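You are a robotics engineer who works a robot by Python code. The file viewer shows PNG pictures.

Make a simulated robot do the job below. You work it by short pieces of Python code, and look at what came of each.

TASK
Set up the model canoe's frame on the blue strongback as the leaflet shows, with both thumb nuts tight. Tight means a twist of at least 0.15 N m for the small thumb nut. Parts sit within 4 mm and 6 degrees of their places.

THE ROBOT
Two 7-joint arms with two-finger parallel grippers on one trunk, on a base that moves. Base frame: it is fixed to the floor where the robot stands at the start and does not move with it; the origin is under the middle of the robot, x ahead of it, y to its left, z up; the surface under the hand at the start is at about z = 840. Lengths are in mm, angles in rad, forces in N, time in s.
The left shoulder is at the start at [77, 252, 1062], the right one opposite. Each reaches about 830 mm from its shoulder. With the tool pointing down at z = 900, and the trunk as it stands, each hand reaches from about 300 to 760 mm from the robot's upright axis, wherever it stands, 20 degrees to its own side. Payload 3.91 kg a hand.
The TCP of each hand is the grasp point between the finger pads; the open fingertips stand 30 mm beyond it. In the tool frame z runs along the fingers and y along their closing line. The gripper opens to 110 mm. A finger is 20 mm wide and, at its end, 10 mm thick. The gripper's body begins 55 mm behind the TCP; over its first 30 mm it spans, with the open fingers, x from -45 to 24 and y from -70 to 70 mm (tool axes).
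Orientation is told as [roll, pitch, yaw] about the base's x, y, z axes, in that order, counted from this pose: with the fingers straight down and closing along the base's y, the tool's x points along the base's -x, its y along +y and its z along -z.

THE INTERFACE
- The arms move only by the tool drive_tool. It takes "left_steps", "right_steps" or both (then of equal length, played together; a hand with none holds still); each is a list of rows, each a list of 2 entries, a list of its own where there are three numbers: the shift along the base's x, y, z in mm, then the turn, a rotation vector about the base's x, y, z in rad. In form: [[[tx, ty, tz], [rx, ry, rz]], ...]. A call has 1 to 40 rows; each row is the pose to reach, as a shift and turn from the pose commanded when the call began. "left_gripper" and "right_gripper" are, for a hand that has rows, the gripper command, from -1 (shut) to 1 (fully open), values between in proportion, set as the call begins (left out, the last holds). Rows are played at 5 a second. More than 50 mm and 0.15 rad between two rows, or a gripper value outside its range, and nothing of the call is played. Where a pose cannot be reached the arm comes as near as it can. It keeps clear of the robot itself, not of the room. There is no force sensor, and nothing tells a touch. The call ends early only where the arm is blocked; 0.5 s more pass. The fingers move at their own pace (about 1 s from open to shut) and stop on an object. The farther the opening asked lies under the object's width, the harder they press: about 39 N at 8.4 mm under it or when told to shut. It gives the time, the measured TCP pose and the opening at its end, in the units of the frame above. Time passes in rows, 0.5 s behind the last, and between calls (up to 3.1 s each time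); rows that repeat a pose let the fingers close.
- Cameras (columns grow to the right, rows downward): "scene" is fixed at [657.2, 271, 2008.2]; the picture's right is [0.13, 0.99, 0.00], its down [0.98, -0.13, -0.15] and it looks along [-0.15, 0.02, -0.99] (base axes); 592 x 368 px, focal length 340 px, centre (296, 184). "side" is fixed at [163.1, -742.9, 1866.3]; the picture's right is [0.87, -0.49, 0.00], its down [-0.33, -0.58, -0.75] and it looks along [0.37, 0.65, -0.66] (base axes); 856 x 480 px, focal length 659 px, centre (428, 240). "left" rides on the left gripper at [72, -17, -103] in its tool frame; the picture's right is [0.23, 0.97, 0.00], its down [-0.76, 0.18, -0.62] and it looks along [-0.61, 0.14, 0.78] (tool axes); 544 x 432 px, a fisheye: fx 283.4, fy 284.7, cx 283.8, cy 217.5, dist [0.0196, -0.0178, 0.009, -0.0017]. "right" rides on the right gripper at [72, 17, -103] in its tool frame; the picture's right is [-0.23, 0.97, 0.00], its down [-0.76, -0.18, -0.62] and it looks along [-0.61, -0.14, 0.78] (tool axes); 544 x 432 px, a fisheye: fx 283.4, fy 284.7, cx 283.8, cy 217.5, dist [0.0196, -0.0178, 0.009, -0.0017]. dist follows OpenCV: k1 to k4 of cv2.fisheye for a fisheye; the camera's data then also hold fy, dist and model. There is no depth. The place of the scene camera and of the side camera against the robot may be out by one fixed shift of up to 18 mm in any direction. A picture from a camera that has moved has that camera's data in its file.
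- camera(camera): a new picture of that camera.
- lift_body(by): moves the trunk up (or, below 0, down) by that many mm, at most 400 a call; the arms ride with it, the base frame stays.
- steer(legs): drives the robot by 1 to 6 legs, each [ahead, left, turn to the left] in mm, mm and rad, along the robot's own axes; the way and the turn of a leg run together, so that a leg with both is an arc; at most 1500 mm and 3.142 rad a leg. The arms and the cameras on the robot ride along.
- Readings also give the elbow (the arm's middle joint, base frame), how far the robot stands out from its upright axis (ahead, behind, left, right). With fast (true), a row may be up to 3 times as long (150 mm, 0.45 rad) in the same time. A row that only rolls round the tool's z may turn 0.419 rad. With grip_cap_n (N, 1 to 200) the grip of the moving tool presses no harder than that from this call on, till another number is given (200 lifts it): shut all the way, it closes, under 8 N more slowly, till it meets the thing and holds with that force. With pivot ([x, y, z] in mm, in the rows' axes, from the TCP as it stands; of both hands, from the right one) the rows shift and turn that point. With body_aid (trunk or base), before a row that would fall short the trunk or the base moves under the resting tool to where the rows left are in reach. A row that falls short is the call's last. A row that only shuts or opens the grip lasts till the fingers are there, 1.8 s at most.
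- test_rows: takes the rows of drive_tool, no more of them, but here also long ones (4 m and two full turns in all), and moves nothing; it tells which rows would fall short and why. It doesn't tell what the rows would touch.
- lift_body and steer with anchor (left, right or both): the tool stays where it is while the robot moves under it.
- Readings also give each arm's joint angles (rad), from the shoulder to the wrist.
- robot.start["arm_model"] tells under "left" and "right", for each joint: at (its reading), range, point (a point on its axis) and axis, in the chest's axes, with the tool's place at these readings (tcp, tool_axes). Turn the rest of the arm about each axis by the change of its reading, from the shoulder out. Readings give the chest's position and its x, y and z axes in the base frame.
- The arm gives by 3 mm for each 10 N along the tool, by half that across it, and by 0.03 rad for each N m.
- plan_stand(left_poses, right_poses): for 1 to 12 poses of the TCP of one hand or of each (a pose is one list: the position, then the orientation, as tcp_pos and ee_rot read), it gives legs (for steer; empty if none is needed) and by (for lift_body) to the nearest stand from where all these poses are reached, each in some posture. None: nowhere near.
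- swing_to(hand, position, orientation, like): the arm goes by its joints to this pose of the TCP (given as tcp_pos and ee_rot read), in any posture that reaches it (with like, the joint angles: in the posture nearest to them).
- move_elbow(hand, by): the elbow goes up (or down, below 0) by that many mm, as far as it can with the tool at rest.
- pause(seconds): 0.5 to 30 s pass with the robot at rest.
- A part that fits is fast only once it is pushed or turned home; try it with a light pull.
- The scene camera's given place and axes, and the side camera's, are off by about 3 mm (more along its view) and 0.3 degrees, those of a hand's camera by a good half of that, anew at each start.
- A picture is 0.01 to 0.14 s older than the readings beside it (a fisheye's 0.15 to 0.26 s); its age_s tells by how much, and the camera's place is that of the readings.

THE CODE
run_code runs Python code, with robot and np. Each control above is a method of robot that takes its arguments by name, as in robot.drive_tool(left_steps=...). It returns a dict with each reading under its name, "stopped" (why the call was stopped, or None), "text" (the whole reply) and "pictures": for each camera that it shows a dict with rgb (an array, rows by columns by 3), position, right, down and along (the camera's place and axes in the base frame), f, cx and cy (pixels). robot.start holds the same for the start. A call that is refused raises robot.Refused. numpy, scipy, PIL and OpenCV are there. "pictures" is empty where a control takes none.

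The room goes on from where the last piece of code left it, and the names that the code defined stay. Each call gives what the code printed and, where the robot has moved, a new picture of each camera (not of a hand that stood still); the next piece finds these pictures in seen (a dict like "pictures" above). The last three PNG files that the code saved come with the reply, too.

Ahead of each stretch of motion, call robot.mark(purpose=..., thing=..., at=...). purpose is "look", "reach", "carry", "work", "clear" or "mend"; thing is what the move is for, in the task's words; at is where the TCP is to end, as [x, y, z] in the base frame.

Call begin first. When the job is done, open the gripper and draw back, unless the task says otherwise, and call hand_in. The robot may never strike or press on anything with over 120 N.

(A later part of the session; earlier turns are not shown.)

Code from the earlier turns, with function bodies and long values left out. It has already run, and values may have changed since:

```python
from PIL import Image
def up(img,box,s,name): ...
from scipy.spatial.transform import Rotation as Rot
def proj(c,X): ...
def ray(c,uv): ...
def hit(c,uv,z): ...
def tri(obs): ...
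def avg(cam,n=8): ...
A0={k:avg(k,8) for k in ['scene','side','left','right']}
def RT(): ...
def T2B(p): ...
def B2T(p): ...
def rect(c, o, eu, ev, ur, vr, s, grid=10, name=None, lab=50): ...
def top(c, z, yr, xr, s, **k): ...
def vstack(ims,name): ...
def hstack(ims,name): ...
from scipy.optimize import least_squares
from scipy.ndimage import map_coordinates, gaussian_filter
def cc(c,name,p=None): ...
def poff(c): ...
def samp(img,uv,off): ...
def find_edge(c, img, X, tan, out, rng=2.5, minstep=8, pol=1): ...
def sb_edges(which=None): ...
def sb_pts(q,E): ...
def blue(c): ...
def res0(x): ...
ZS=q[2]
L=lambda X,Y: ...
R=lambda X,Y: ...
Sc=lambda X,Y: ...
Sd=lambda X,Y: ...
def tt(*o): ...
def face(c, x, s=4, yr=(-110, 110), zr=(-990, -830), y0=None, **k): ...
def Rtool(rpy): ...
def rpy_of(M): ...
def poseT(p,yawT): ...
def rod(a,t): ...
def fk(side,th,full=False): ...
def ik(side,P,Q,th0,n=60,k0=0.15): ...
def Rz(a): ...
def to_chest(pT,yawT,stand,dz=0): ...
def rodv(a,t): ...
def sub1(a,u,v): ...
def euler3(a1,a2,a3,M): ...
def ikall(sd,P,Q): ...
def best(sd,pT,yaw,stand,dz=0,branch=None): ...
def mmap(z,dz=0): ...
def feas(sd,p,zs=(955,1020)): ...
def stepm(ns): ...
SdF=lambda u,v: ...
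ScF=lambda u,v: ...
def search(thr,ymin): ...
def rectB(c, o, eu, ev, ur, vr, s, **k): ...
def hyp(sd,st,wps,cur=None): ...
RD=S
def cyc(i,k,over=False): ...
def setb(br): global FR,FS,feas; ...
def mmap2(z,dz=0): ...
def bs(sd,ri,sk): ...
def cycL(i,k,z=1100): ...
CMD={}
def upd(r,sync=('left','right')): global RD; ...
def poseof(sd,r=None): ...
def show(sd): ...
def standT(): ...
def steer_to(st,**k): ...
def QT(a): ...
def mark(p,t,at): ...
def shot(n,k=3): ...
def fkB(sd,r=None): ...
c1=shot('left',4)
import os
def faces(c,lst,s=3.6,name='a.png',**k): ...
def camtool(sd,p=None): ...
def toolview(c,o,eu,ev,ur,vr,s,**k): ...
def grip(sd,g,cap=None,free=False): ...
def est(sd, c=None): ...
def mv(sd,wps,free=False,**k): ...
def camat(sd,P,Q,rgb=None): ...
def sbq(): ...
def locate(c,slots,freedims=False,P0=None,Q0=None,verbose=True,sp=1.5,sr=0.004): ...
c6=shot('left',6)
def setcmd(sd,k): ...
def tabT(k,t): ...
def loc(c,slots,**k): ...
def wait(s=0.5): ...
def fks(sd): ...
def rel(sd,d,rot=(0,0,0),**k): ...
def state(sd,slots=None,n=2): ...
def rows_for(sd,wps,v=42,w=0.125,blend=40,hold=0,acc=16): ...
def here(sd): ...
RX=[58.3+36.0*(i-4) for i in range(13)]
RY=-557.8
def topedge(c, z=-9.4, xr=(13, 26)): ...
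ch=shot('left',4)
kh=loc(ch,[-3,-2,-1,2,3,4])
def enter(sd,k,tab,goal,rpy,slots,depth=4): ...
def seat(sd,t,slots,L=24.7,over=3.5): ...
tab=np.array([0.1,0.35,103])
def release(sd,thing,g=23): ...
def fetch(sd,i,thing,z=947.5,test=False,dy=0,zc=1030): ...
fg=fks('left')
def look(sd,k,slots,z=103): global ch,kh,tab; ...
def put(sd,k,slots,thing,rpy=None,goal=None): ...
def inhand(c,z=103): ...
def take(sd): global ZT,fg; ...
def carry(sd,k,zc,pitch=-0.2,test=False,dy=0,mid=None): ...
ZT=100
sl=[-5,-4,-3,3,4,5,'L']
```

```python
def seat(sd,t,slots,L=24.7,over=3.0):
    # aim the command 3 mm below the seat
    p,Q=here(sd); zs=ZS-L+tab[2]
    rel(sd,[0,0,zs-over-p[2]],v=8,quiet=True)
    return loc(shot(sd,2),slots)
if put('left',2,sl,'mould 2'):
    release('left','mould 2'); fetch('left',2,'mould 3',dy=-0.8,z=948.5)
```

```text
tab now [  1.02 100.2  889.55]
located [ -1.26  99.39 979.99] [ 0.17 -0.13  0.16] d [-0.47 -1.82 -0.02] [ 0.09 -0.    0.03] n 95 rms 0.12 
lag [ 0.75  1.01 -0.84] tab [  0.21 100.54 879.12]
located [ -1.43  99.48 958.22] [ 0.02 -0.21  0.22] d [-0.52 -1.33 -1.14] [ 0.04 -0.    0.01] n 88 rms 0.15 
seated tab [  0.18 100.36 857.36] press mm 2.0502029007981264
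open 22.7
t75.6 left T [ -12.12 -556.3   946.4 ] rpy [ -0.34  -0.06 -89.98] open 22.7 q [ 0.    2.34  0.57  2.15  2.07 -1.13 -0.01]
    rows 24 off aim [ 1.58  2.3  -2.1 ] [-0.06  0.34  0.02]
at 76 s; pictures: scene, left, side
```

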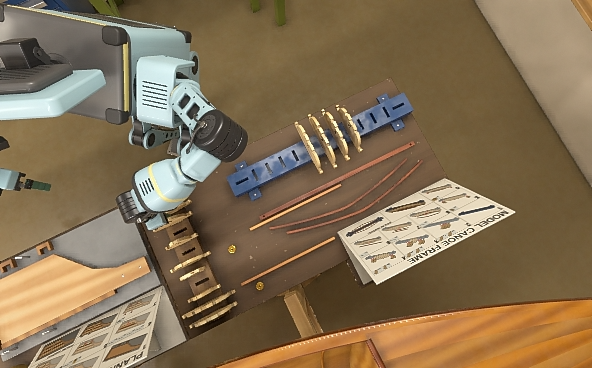

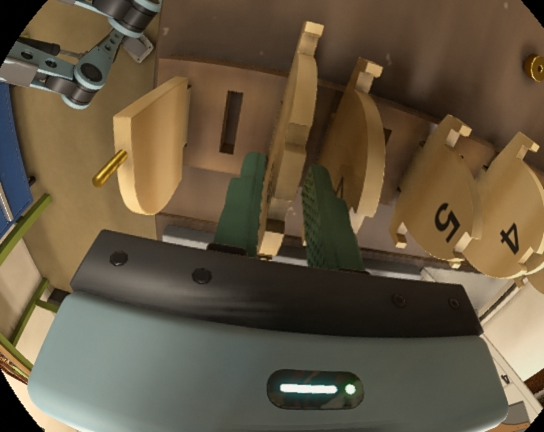

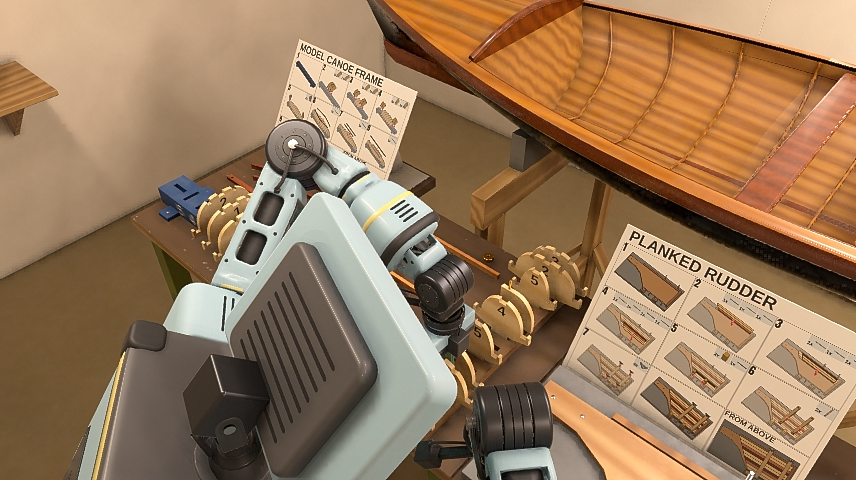

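```python
print(carry('left',3,1088,test=True))
if 'every' in carry('left',3,1088,test=True)[1]:
    take('left'); mark('carry','mould 3',[0,150,959])
    carry('left',3,1088,pitch=fg[1][1])
```

```text
(28, 'every row is in reach')
t76.3 left T [ -14.17 -555.5   947.1 ] rpy [ -0.57  -0.06 -89.92] open 8.7 q [ 0.    2.34  0.57  2.15  2.07 -1.13 -0.01]
    off aim [-0.47  3.1  -1.4 ]
(array([ -12.74, -556.12,  947.8 ]), array([ -0.44,  -0.04, -90.03])) ZT 101.55163852634428
t82.9 left T [  1.17 152.39 991.5 ] rpy [-0.17 -0.17 -0.02] open 8.7 q [ 1.74  2.2  -1.26  0.92  1.76 -1.7  -0.56]
    rows 28 off aim [ 1.17  2.39 -1.05] [-0.17 -0.14 -0.02]
at 83 s; pictures: scene, left, side
```

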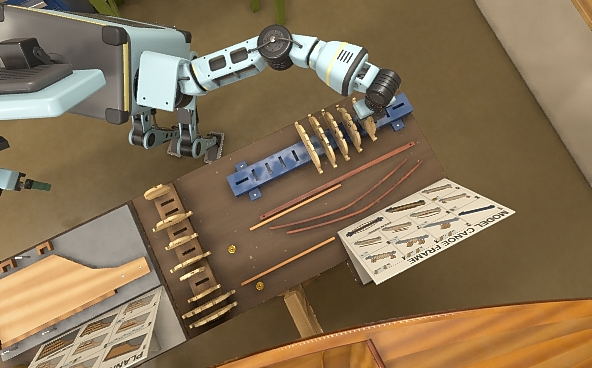

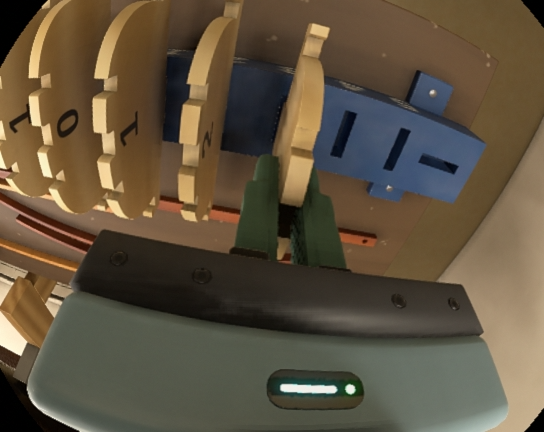

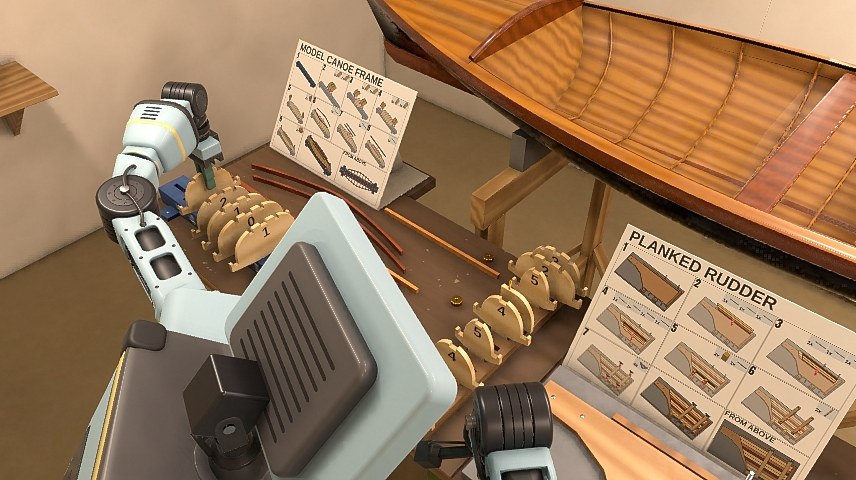

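```python
SBQ=np.array([50.0,20.4,4.9,298.2,22.3,35.7,340.3])
_sbe=sb_edges
def sb_edges(which):
    E=_sbe([w for w in which if not isinstance(w,tuple)])
    for w in which:
        if isinstance(w,tuple):   # stretch of the outer edges
            for y in np.arange(w[0],w[1],6.):
                for sg in(-1,1): E.append(('side',y,sg,0))
            for sg in(-1,1):
                if w[0]<=sg*334<=w[1]:
                    for x in np.arange(-30,31,6.): E.append(('end',x,sg,0))
    return E
def sb_pts(q,E):
    X=[];Tn=[];O=[]
    for k,a,b,e in E:
        if k=='side': X.append([b*q[9],a,0]); Tn.append([0,1,0]); O.append([-b,0,0])
        elif k=='end': X.append([a,b*q[10],0]); Tn.append([1,0,0]); O.append([0,-b,0])
        elif isinstance(k,str):
            X.append([b*q[6],(q[7] if k=='L' else -q[7])+a*q[8],0]); Tn.append([0,1,0] if e==0 else [1,0,0]); O.append([b,0,0] if e==0 else [0,a,0])
        else:
            X.append([a*q[5],k*q[4]+b*q[6],0]); Tn.append([1,0,0] if e==0 else [0,1,0]); O.append([0,b,0] if e==0 else [a,0,0])
    M=Rz(q[3])
    return np.array(X,float)@M.T+q[:3],np.array(Tn,float)@M.T,np.array(O,float)@M.T
def locate(c,slots,freedims=False,P0=None,Q0=None,verbose=True,sp=1.5,sr=0.004):
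    sd=c['name']; img=blue(c); f=c['rgb'].astype(float); isblue=(f[...,2]>f[...,0]*1.15+3)&(f[...,2]>f[...,1]*1.02)
    x=np.r_[np.zeros(6),SBQ]; ct=camtool(sd)
    def cam(x):
        P=P0+RT()@x[:3]; Q=Rot.from_rotvec(RT()@x[3:6]).as_matrix()@Q0; o=dict(ct); o['position']=P+Q@ct['position']
        for k in('right','down','along'): o[k]=Q@ct[k]
        return o
    for rng in (5,2.5,1.5):
        E=sb_edges(slots); X,Tn,O=sb_pts(np.r_[sbq()[:4],x[6:]],E); k=cam(x); uv,nn,ok=find_edge(k,img,X,Tn,O,rng=rng,minstep=6)
        for d in (1.5,3):
            u=np.clip(np.round(uv+d*nn).astype(int),0,[543,431]); ok&=isblue[u[:,1],u[:,0]]
        u=np.clip(np.round(uv-2*nn).astype(int),0,[543,431]); ok&=f[u[:,1],u[:,0]].sum(1)>6
        E=[e for e,o in zip(E,ok) if o]; uv=uv[ok]; nn=nn[ok]; Xf=X[ok]
        def res(x):
            X=sb_pts(np.r_[sbq()[:4],x[6:]],E)[0] if freedims else Xf
            return np.r_[((proj(cam(x),X)-uv)*nn).sum(1)/0.3,x[:3]/sp,x[3:6]/sr,(x[6:]-SBQ)/([.001,.3,.3,1,.5,1,1] if freedims else .001)]
        s=least_squares(res,x,loss='soft_l1',x_scale='jac'); x=s.x
    k=cam(x); k['rgb']=c['rgb']; k['name']=sd; P=B2T(P0)+x[:3]; Q=Rot.from_rotvec(RT()@x[3:6]).as_matrix()@Q0
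    if verbose: print('located',P,np.degrees(rpy_of(RT().T@Q)),'d',x[:3],np.degrees(x[3:6]),'n',len(E),'rms %.2f'%(np.median(np.abs(s.fun[:len(E)]))*.3*1.5),x[6:] if freedims else '')
    k['P']=P; k['Q']=Q
    return k
_=loc(ch,[-5,-4,-3,3,4,5,'L',(140,336)],freedims=True)
_=loc(c6,[-5,-4,-3,-2,-1,1,2,3,4,5,'L',(-300,-20),(40,336)],freedims=True)
_=loc(c1,[-5,-4,-3,'R',(-336,-140)],freedims=True)
sl=[4,5,'L']; look('left',3,sl,ZT)
_=loc(ch,[4,5,'L',(190,336)],freedims=True)
```

```text
located [ -0.31  98.87 990.36] [ 0.29 -0.06  0.18] d [ 0.2  -1.29 -1.04] [-0.04 -0.02 -0.05] n 176 rms 0.10 [ 50.    20.38   4.92 297.91  22.32  35.91 340.03]
located [ -0.98   0.82 997.02] [ 0.31 -0.23 -0.16] d [-1.31  0.26 -0.56] [ 0.05 -0.   -0.13] n 421 rms 0.13 [ 50.    20.4    4.92 297.82  22.23  35.88 336.01]
located [ -14.97 -470.52 1124.15] [ -0.08  -0.   -38.39] d [-0.81  2.5  -1.36] [-0.01  0.    0.05] n 160 rms 0.11 [ 50.    20.32   4.86 297.99  22.41  35.95 340.13]
located [  0.74 151.14 991.55] [-0.12 -0.2  -0.02] d [-0.18 -0.37 -1.37] [0.   0.   0.06] n 66 rms 0.18 
inhand [17.94 -3.79  7.2 ] tab [ -1.18   0.66 101.55] at [  2.27 151.59 890.01]
located [  0.77 151.24 991.36] [-0.14 -0.21 -0.02] d [-0.15 -0.27 -1.56] [-0.01 -0.01  0.06] n 123 rms 0.12 [ 50.    20.45   4.94 297.88  22.3   35.85 339.91]
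at 83 s; pictures: a.png
```

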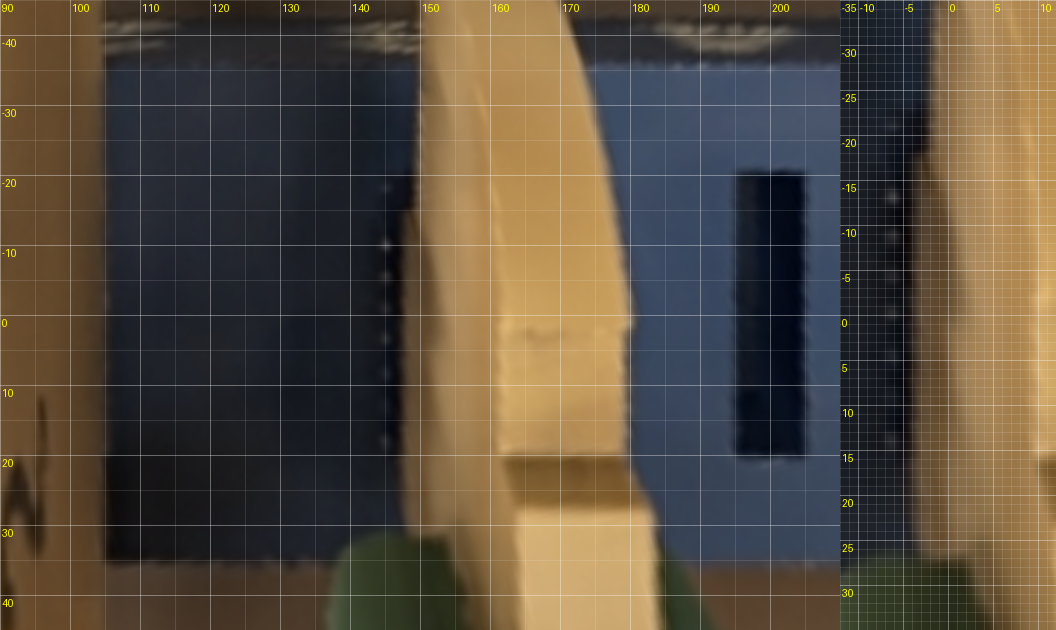

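```python
SBQ=np.array([50.0,20.4,4.9,298.0,22.35,35.9,340.0])
sl=[4,5,'L',(190,336)]; look('left',3,sl,ZT); os.remove('a.png')
ok=put('left',3,sl,'mould 3'); print(ok)
def cycR(i,k,yaw=0):
    return [([RX[i],RY,1030],-90),([RX[i],RY,948],-90),([RX[i],RY,993],-90),([RX[i],RY+90,1060],-90),([RX[i]*.5,-380,1050],(-90+yaw)/2),([0,50*k,1030],yaw),([0,50*k,958],yaw),([0,50*k,1025],yaw)]
for st in [(-365,-295,10)]:
    print(hyp('right',st,cycR(11,-2)+cycR(12,-3))); print(hyp('right',st,cycR(7,-4)+cycR(10,-5)+cycR(8,-6,-90)))
```

```text
located [  0.71 151.16 991.58] [-0.14 -0.22 -0.02] d [-0.21 -0.35 -1.35] [-0.02 -0.01  0.06] n 123 rms 0.14 
inhand [17.89 -3.8   7.2 ] tab [ -1.21   0.65 101.55] at [  2.29 151.56 890.03]
tab now [  2.29 151.56 890.03]
located [ -1.6  150.12 979.98] [-0.2  -0.31  0.02] d [ 0.03 -1.23 -1.76] [ 0.    0.01 -0.03] n 123 rms 0.12 
lag [-0.26  1.5  -0.16] tab [  0.16 150.43 878.43]
located [ -1.24 149.84 958.59] [-0.03 -0.16  0.02] d [ 1.17 -0.57 -1.12] [-0.11 -0.03  0.03] n 120 rms 0.14 
seated tab [  0.26 150.43 857.04] press mm 1.7380063230597216
True
every row is in reach
every row is in reach
at 85 s; pictures: scene, left, side
```

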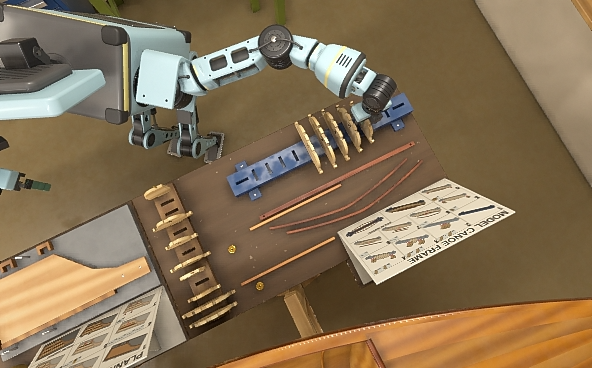

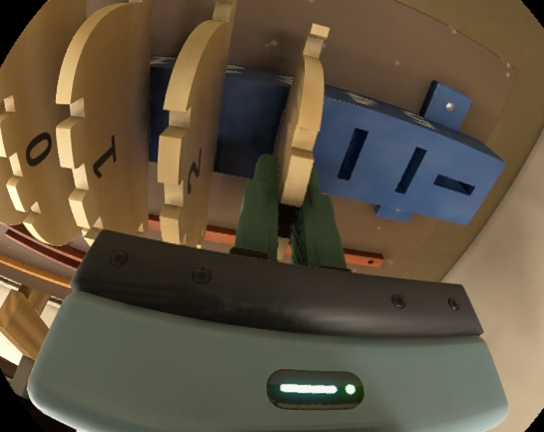

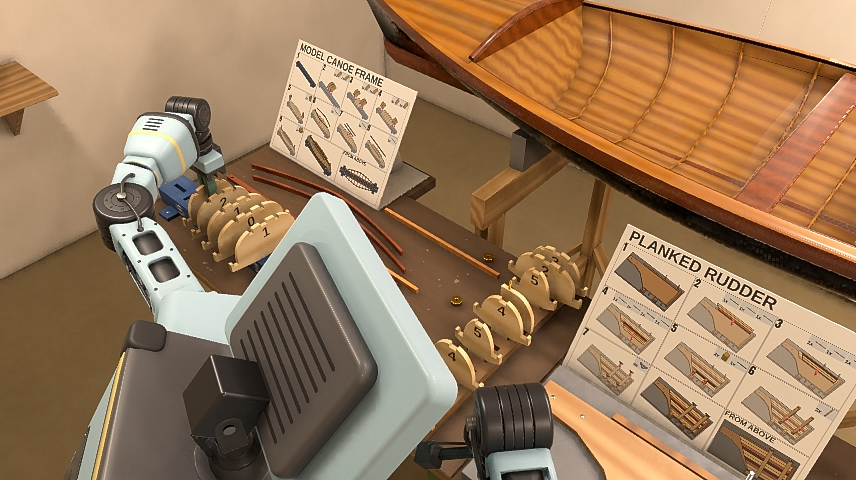

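```python
def sync(sd):
    P,Q=fkB(sd); Q2=Rtool(RD[sd+'_ee_rot']); CMD[sd]=((P+RD[sd+'_tcp_pos'])/2,Rot.from_matrix([Q,Q2]).mean().as_matrix())
release('left','mould 3'); p,Q=here('left')
mark('clear','mould 3',[32,-228,1070])
mv('left',[(p+[0,0,65],Q,30),([32,-228,1070],-45)],blend=20)
mark('reach','mould 2',[RX[11],RY,948])
steer_to((-365,-295,10)); sync('left'); sync('right'); show('left'); show('right')
cr=shot('right',3)
w=[([RX[11],RY,1040],-90),([RX[11],RY,998],-90,14)]
print(mv('right',w,test=True))
mv('right',w,g=23,blend=20)
```

```text
open 22.8
t88.9 left T [  32.25 -227.33 1069.7 ] rpy [  0.23  -0.06 -44.89] open 22.8 q [ 1.45  2.19 -0.62  1.97  2.06 -1.74 -0.11]
    rows 13 off aim [ 0.25  0.67 -0.3 ] [ 0.12 -0.2   0.11]
stand [-358.04 -292.54    8.23]
t91.8 left T [-187.42  297.15 1069.3 ] rpy [ 0.23 -0.11  1.75] open 22.8 q [ 1.45  2.19 -0.62  1.97  2.06 -1.74 -0.11]
t91.8 right T [  72.31 -300.15 1093.2 ] rpy [0.   0.   8.34] open 109.9 q [ 2.42  0.38 -1.23  1.77 -1.2   1.94 -1.64]
(18, 'every row is in reach')
t95.7 right T [ 312.05 -556.47 1000.3 ] rpy [ -0.11   0.29 -89.81] open 22.8 q [ 2.42  0.72 -1.69  1.12 -1.41  1.73 -1.03]
    rows 18 off aim [1.75 1.33 2.3 ] [0.29 0.12 0.19]
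at 96 s; pictures: scene, right, left, side
```

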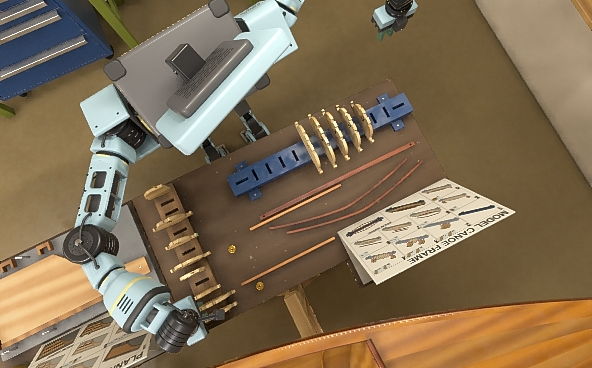

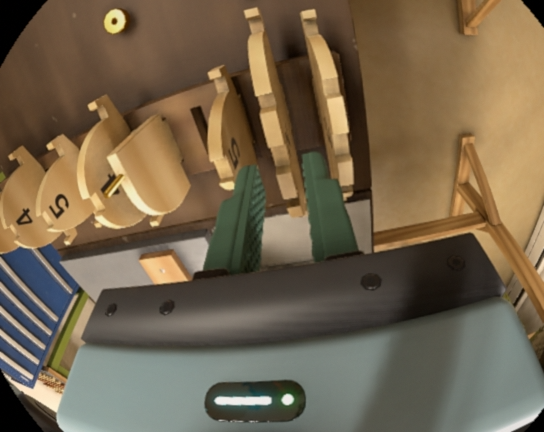

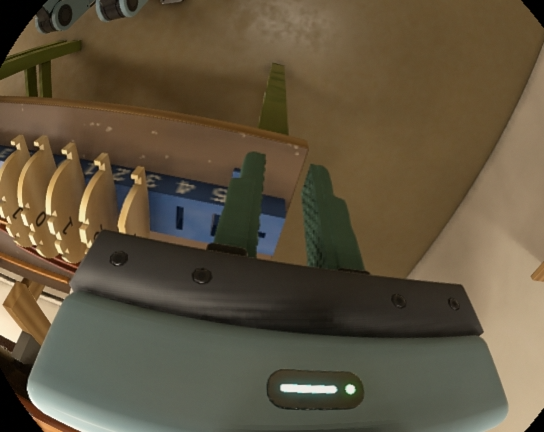

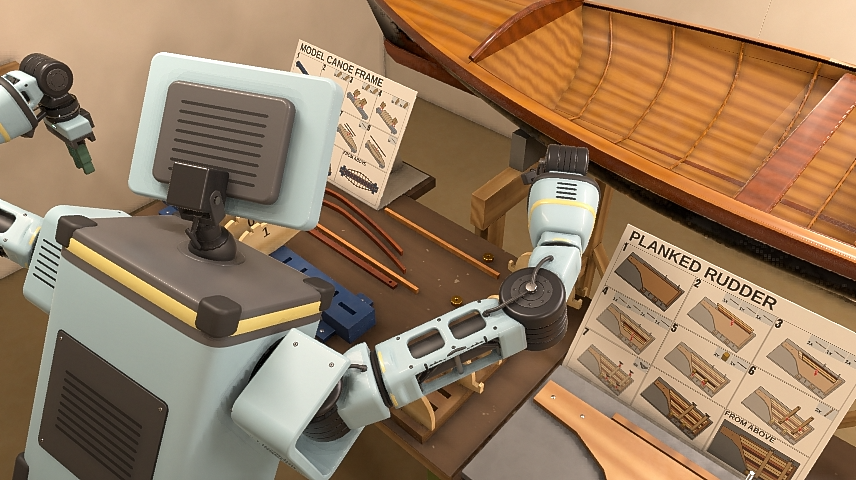

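```python
c20=shot('right',4); print(fks('right'),est('right',c20))
A0['right']['name']='right'
a=toolview(c20,[10,0,0],[0,1,0],[0,0,1],(-35,35),(-50,35),8,grid=5,lab=10)
b=toolview(cr,[10,0,0],[0,1,0],[0,0,1],(-75,-40),(-50,35),8,grid=5,lab=10)
d=toolview(cr,[10,0,0],[0,1,0],[0,0,1],(40,75),(-50,35),8,grid=5,lab=10)
hstack([b,a,d],'b.png')
toolview(c20,[0,0,42.5],[0,1,0],[-1,0,0],(-60,60),(-50,40),8,grid=5,lab=10,name='a.png')
```

```text
(array([ 310.32, -557.62,  997.46]), array([ -0.02,   0.2 , -89.87])) [ 311.54 -555.66  999.59]
at 96 s; pictures: b.png, a.png
```

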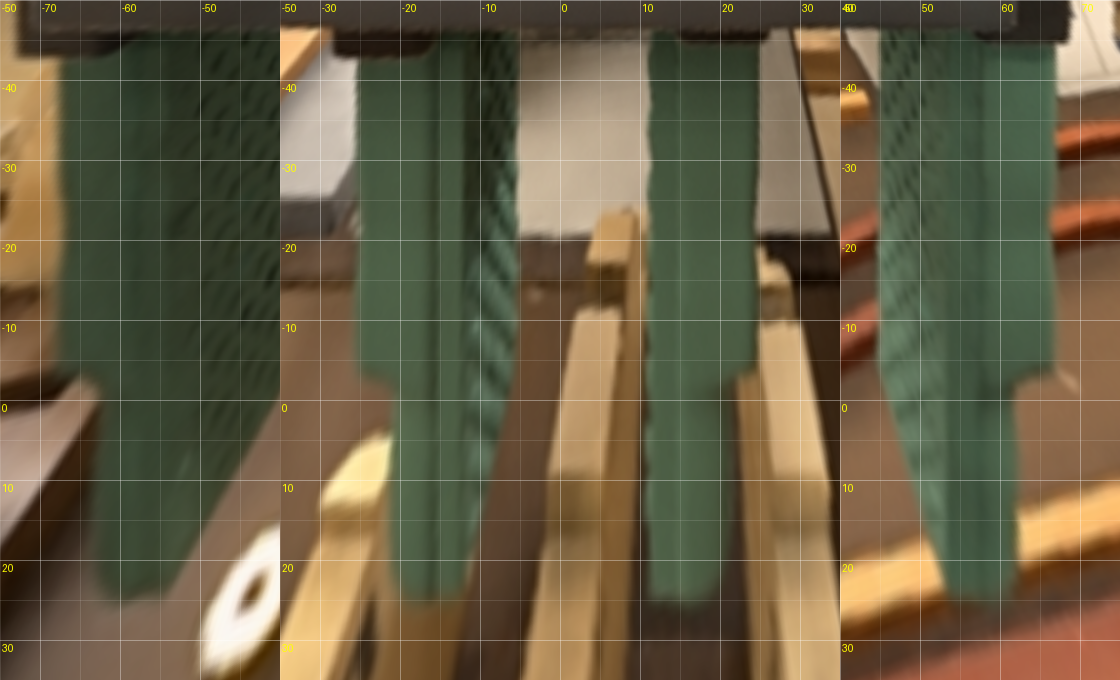

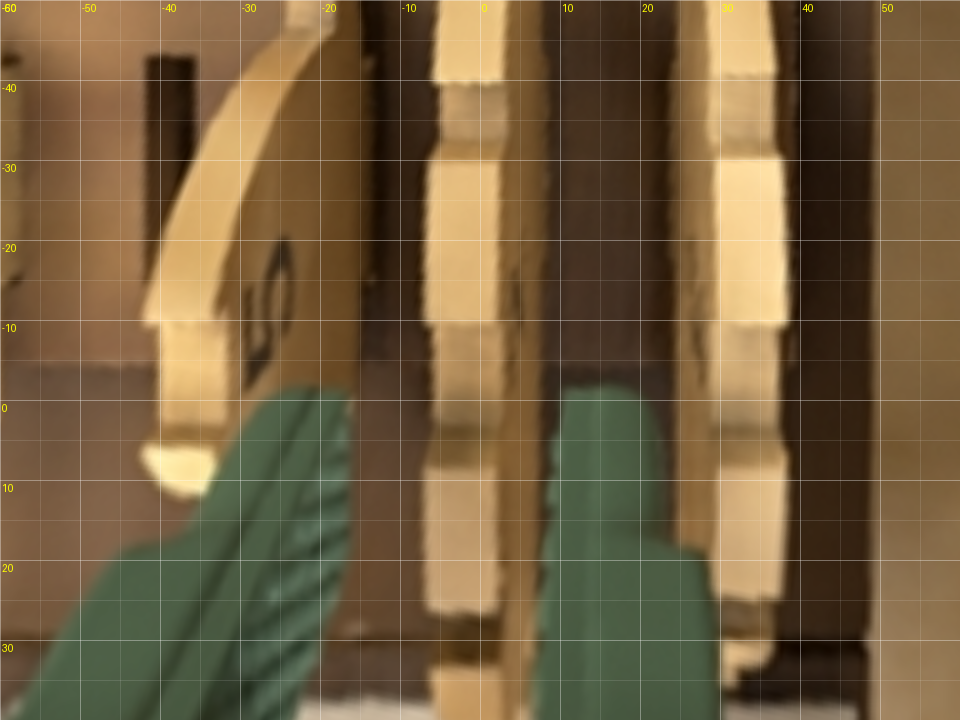

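```python
rel('right',[[-1.9,0.6,-20],[-1.9,0.6,-50]],v=20)
take('right'); mark('carry','mould 2',[0,-100,960])
def carryR(k,pitch,yaw=0,test=False):
    p,Q=here('right'); y=50*k; dz=ZT-103
    w=[(p+[0,0,45],Q,22),([p[0],p[1]+85,1058],Q),([p[0]*0.5,min(-370,y-120),1050],[0,pitch,(yaw-90)/2]),([0,y,1035],[0,pitch,yaw]),([0,y,1012+dz],[0,pitch,yaw],30),([0,y,994+dz],[0,pitch,yaw],7)]
    return mv('right',w,blend=[15,45,100,12,5],test=test)
t_=carryR(-2,fg[1][1],test=True); print(t_)
if 'every' in t_[1]: carryR(-2,fg[1][1])
```

```text
t96.8 right T [ 306.23 -556.81  947.  ] rpy [ -0.11   0.29 -90.04] open 22.8 q [ 2.36  0.77 -1.74  1.21 -1.41  1.62 -0.99]
    rows 4 off aim [-2.17  0.39 -1.  ] [ 0.29  0.11 -0.03]
t97.6 right T [ 306.03 -557.69  947.1 ] rpy [  0.46   0.17 -90.09] open 8.5 q [ 2.36  0.77 -1.74  1.22 -1.42  1.61 -0.99]
    off aim [-2.37 -0.49 -0.9 ]
(array([ 306.79, -557.41,  946.89]), array([  0.49,   0.17, -90.05])) ZT 101.0961919897361
(24, 'every row is in reach')
t103.2 right T [  0.34 -99.3  991.5 ] rpy [-0.11  0.34 -0.08] open 8.5 q [ 2.49 -0.16 -1.56  1.49 -1.21  1.55 -1.35]
    rows 24 off aim [ 0.34  0.7  -0.6 ] [-0.11  0.17 -0.08]
at 103 s; pictures: scene, right, side
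```

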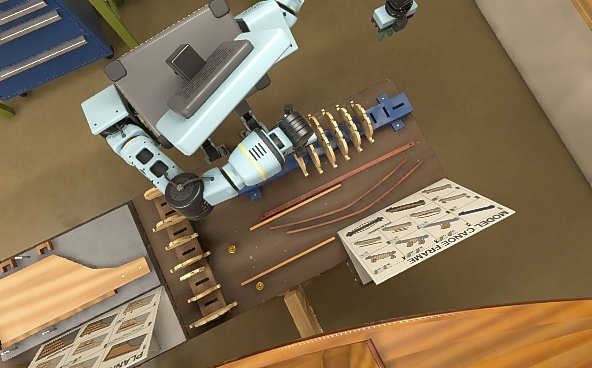

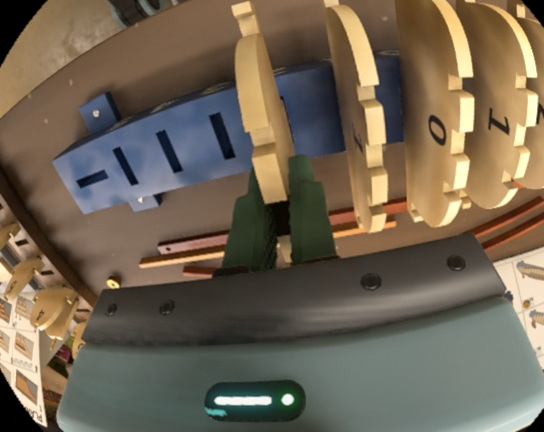

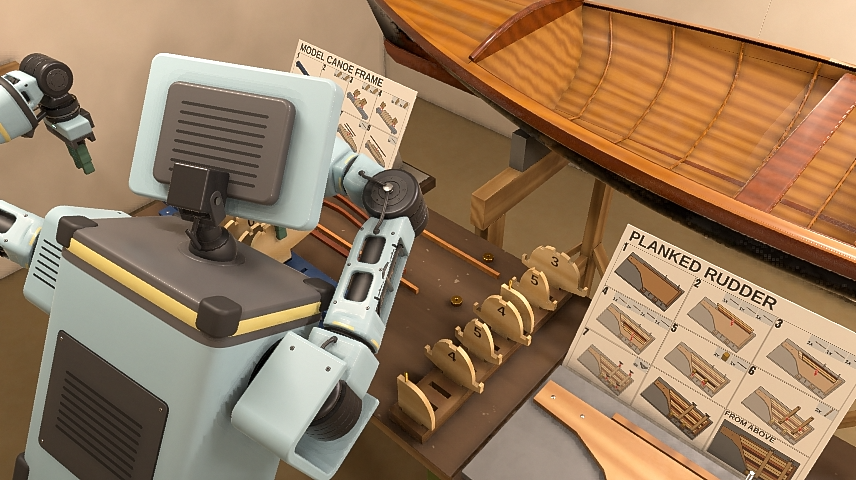

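```python
sl=[-5,-4,-3,'R',(-336,-130)]; look('right',-2,sl,ZT)
hstack([Image.open('a.png'),toolview(ch,[0,0,ZT-112.4],[0,1,0],[-1,0,0],(-30,30),(-70,20),7,grid=5,lab=10)],'a.png')
```

```text
located [  0.47 -98.6  992.32] [-0.02  0.43 -0.05] d [-0.76  1.21  1.23] [ 0.04 -0.02 -0.01] n 136 rms 0.13 
inhand [19.8   3.08  9.56] tab [  0.93  -1.37 101.1 ] at [  -1.22 -100.    891.23]
at 103 s; pictures: a.png
```

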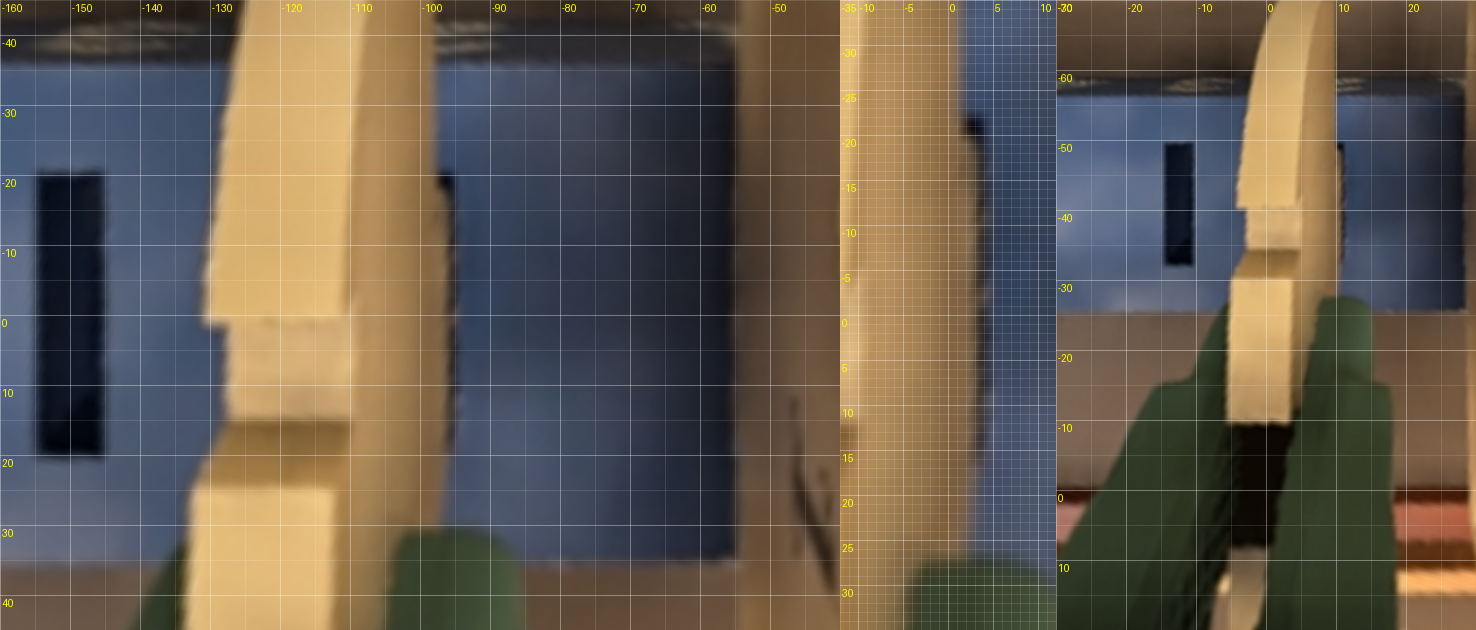

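```python
if put('right',-2,sl,'mould 2'):
    t_=fetch('right',12,'mould 3',test=True,z=948.5,zc=1025); print(t_)
    release('right','mould 2')
    if 'every' in t_[1]: fetch('right',12,'mould 3',z=948.5,zc=1025)
```

```text
tab now [  -1.22 -100.    891.23]
located [  0.99 -98.66 979.04] [-0.02  0.34 -0.06] d [-1.07  0.59 -0.69] [ 0.09 -0.02 -0.04] n 123 rms 0.10 
lag [-0.4   0.57  0.87] tab [  -0.55 -100.07  877.95]
located [  1.47 -98.24 959.08] [-0.03  0.19 -0.04] d [-0.42  1.59 -0.9 ] [ 0.11 -0.03  0.02] n 123 rms 0.13 
seated tab [  0.2  -99.67 857.99] press mm 2.688940371602939
(22, 'every row is in reach')
open 22.6
t111.1 right T [ 348.26 -556.24  946.6 ] rpy [ -0.23  -0.46 -89.86] open 22.6 q [ 2.37  0.61 -1.83  0.91 -1.35  1.6  -1.15]
    rows 22 off aim [ 1.96  1.56 -1.9 ] [-0.46  0.23  0.14]
at 111 s; pictures: scene, right, side
```

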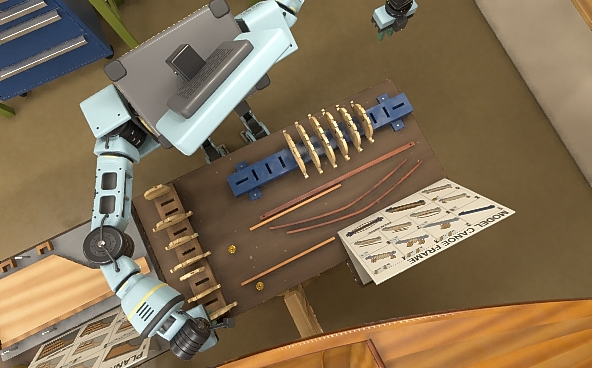

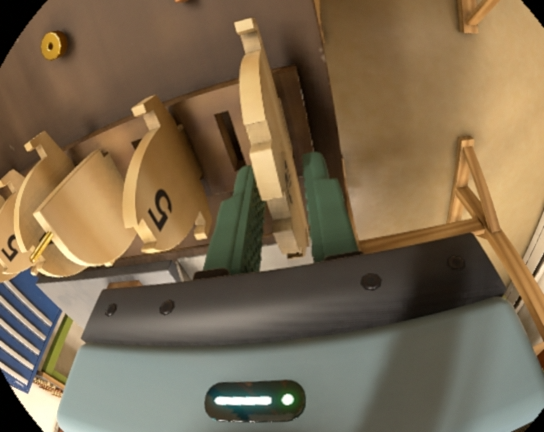

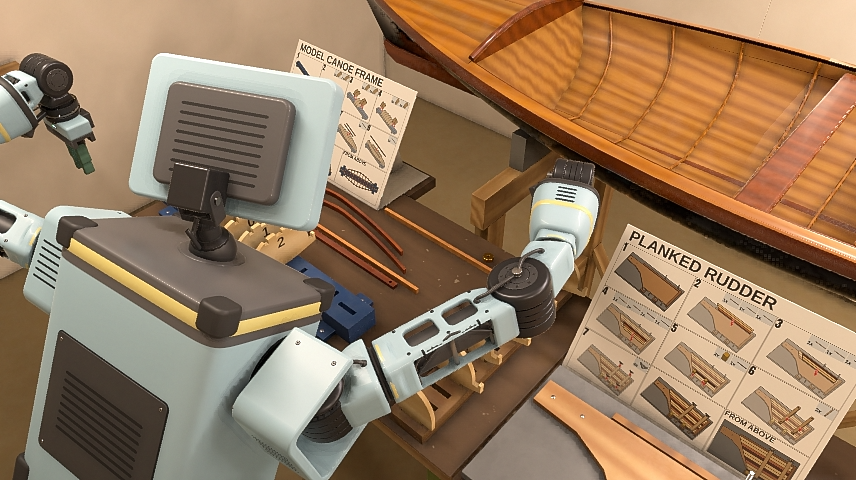

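```python
def carryR(k,pitch,yaw=0,test=False,dx=0,z1=1058):
    p,Q=here('right'); y=50*k; dz=ZT-103
    w=[(p+[0,0,45],Q,22),([p[0]+dx,p[1]+85,z1],Q),([p[0]*0.5,min(-370,y-120),min(z1,1050)],[0,pitch,(yaw-90)/2]),([0,y,1035],[0,pitch,yaw]),([0,y,1012+dz],[0,pitch,yaw],30),([0,y,994+dz],[0,pitch,yaw],7)]
    return mv('right',w,blend=[15,45,100,12,5],test=test)
t_=carryR(-3,0,test=True,dx=-10,z1=1040); print(t_)
if 'every' in t_[1]:
    take('right'); mark('carry','mould 3',[0,-150,960]); carryR(-3,fg[1][1],dx=-10,z1=1040)
```

```text
(23, 'every row is in reach')
t111.7 right T [ 347.88 -556.11  946.5 ] rpy [ -0.34  -0.46 -89.86] open 8.6 q [ 2.37  0.61 -1.83  0.91 -1.35  1.6  -1.15]
    off aim [ 1.58  1.69 -2.  ]
(array([ 347.03, -559.24,  946.95]), array([ -0.26,  -0.42, -90.02])) ZT 100.82692746537407
t116.8 right T [  -0.63 -151.16  990.6 ] rpy [ 0.11 -0.69  0.03] open 8.5 q [ 2.5  -0.   -1.56  1.71 -1.22  1.53 -1.29]
    rows 23 off aim [-0.63 -1.16 -1.23] [ 0.11 -0.27  0.03]
at 117 s; pictures: scene, right, side
```

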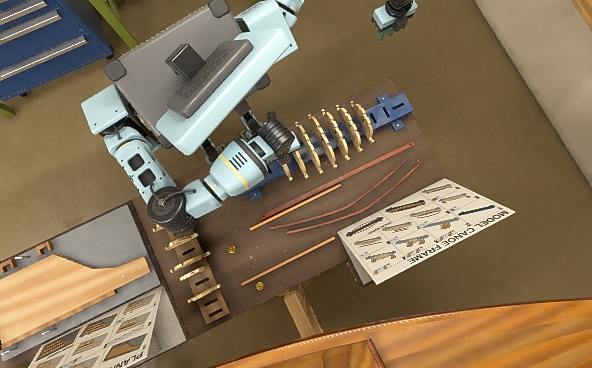

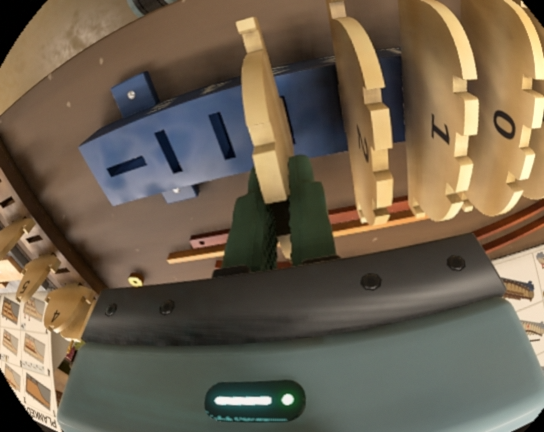

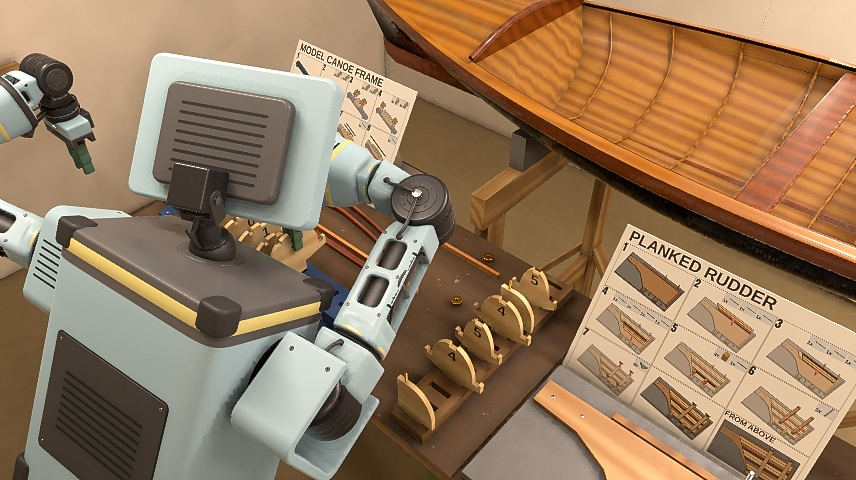

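```python
sl=[-5,-4,'R',(-336,-180)]; look('right',-3,sl,ZT)
```

```text
located [  -0.47 -149.88  989.15] [ 0.09 -0.78 -0.15] d [-1.03  2.15 -1.52] [0.   0.   0.07] n 94 rms 0.12 
inhand [21.04  3.21  9.77] tab [  1.65  -1.24 100.83] at [  -0.76 -150.96  888.3 ]
at 117 s; pictures: a.png
```

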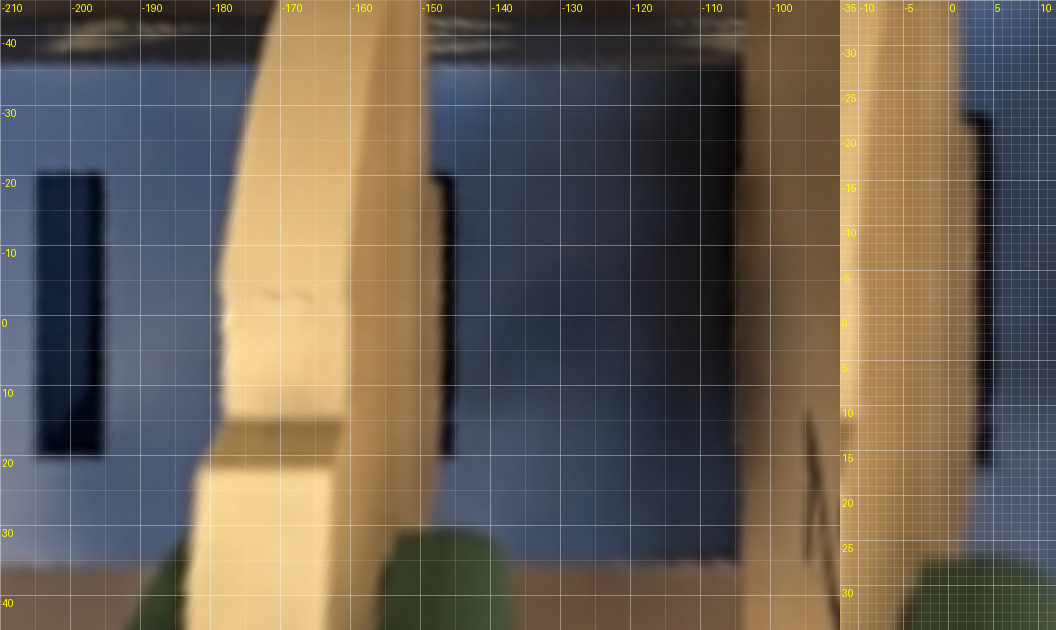

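```python
if put('right',-3,sl,'mould 3'):
    t_=fetch('right',7,'mould 4',test=True,z=949); print(t_)
    release('right','mould 3')
    if 'every' in t_[1]: fetch('right',7,'mould 4',z=949)
```

```text
tab now [  -0.76 -150.96  888.3 ]
located [   0.39 -148.81  981.36] [ 0.1  -0.82 -0.1 ] d [-0.04  1.56  0.34] [ 0.05 -0.01 -0.11] n 95 rms 0.11 
lag [-0.88  0.63 -0.34] tab [   0.18 -149.89  880.51]
located [   0.52 -148.43  960.34] [ 0.18 -0.72 -0.09] d [-0.13  1.39  0.15] [ 0.02 -0.02 -0.01] n 84 rms 0.11 
seated tab [   0.13 -149.35  859.49] press mm 4.209942750980531
(21, 'every row is in reach')
open 22.5
t124.1 right T [ 165.81 -557.77  950.8 ] rpy [ -0.06  -0.06 -89.81] open 22.5 q [ 2.54  1.09 -1.84  1.9  -1.37  1.6  -0.65]
    rows 21 off aim [-0.49  0.03  1.8 ] [-0.06  0.06  0.19]
at 124 s; pictures: scene, right, side
```

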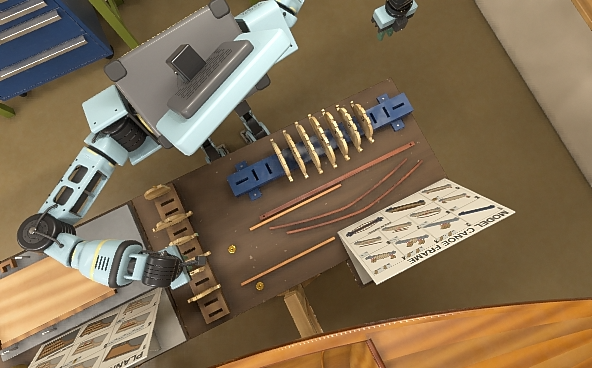

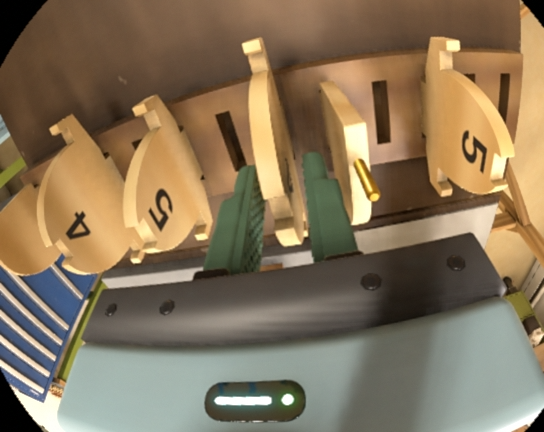

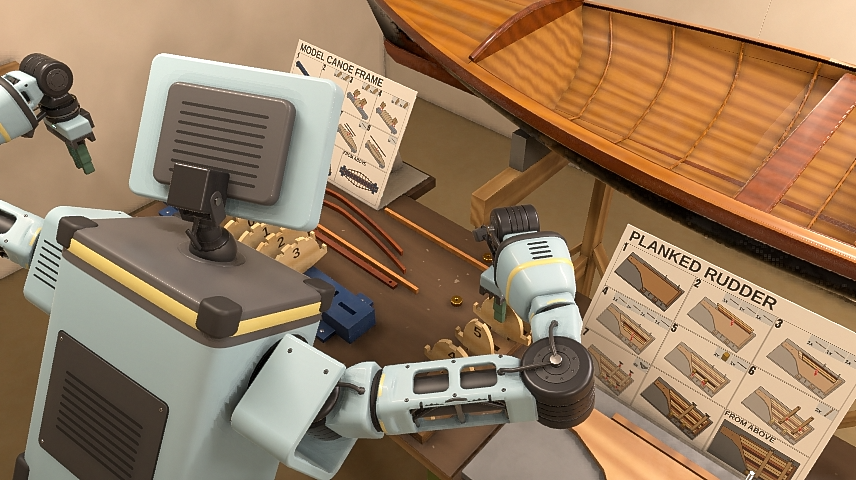

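```python
t_=carryR(-4,0,test=True,z1=1050); print(t_)
if 'every' in t_[1]:
    take('right'); mark('carry','mould 4',[0,-200,962]); carryR(-4,fg[1][1],z1=1050)
```

```text
(23, 'every row is in reach')
t124.9 right T [ 165.59 -557.8   951.  ] rpy [ -0.17  -0.06 -89.81] open 8.9 q [ 2.54  1.09 -1.84  1.9  -1.36  1.6  -0.65]
    off aim [-0.71 -0.    2.  ]
(array([ 165.83, -558.48,  951.95]), array([ -0.02,   0.09, -89.87])) ZT 105.5749361700822
t129.7 right T [  -1.25 -200.39  999.  ] rpy [-0.06  0.17  0.09] open 8.8 q [ 2.51  0.14 -1.55  1.86 -1.19  1.54 -1.28]
    rows 22 off aim [-1.25 -0.39  2.43] [-0.06  0.08  0.09]
at 130 s; pictures: scene, right, side
```

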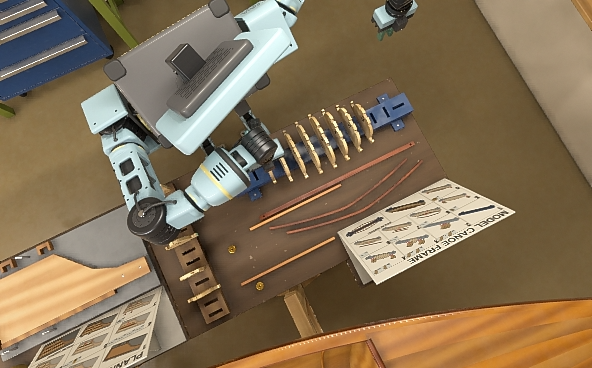

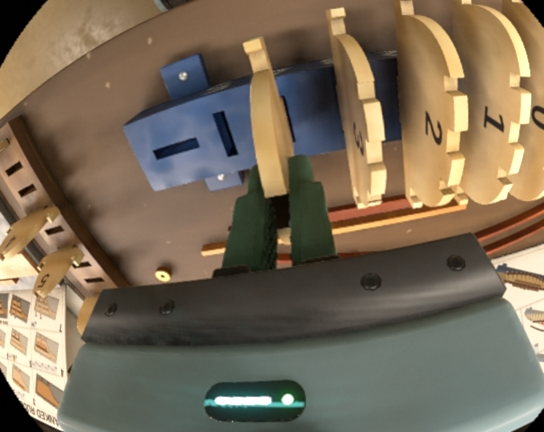

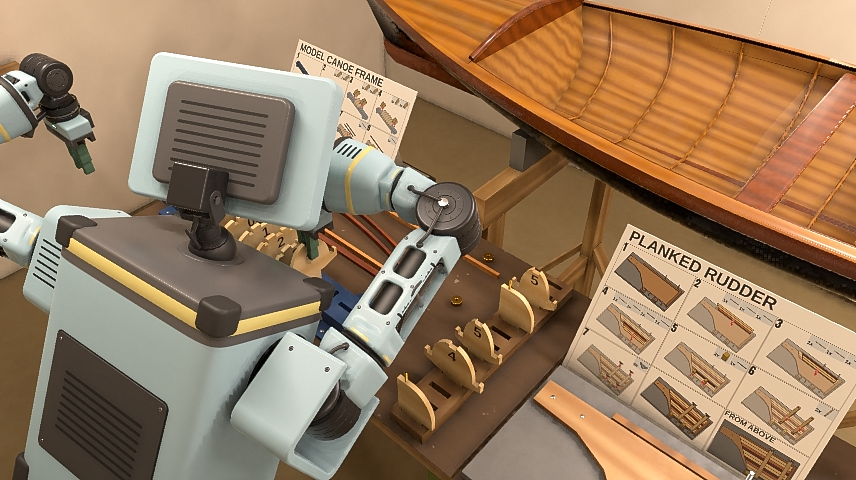

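```python
sl=[-5,'R',(-336,-230)]; look('right',-4,sl,ZT)
```

```text
located [  -1.4  -199.55  999.64] [-0.    0.2   0.17] d [-1.56  0.55  1.79] [ 0.    0.   -0.03] n 72 rms 0.15 
inhand [20.    3.05  9.47] tab [  0.98  -1.4  105.57] at [  -2.75 -200.96  894.07]
at 130 s; pictures: a.png
```

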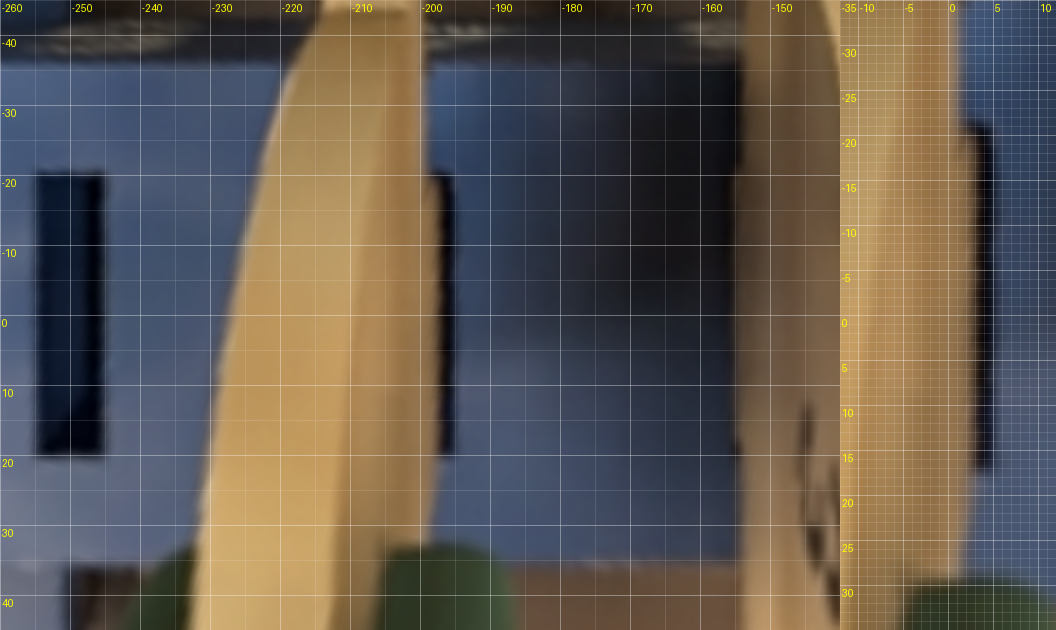

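```python
if put('right',-4,sl,'mould 4'):
    t_=fetch('right',10,'mould 5',test=True,z=948); print(t_)
    release('right','mould 4')
    if 'every' in t_[1]: fetch('right',10,'mould 5',z=948)
```

```text
tab now [  -2.75 -200.96  894.07]
located [   2.27 -197.95  984.21] [0.03 0.19 0.11] d [-0.21  0.85  1.32] [ 0.01 -0.01 -0.05] n 73 rms 0.12 
lag [-0.44  0.35  0.1 ] tab [   0.94 -199.3   878.63]
located [   2.49 -198.9   962.66] [-0.04  0.04  0.02] d [-0.85  0.16 -0.62] [-0.02  0.02  0.02] n 66 rms 0.13 
seated tab [   1.43 -200.37  857.09] press mm 1.7901313319388237
(21, 'every row is in reach')
open 23.4
t137.6 right T [ 275.13 -557.84  946.  ] rpy [ -0.4   -0.11 -90.09] open 23.4 q [ 2.44  0.84 -1.85  1.39 -1.36  1.57 -0.91]
    rows 21 off aim [ 0.83 -0.04 -2.  ] [-0.11  0.4  -0.09]
at 138 s; pictures: scene, right, side
```

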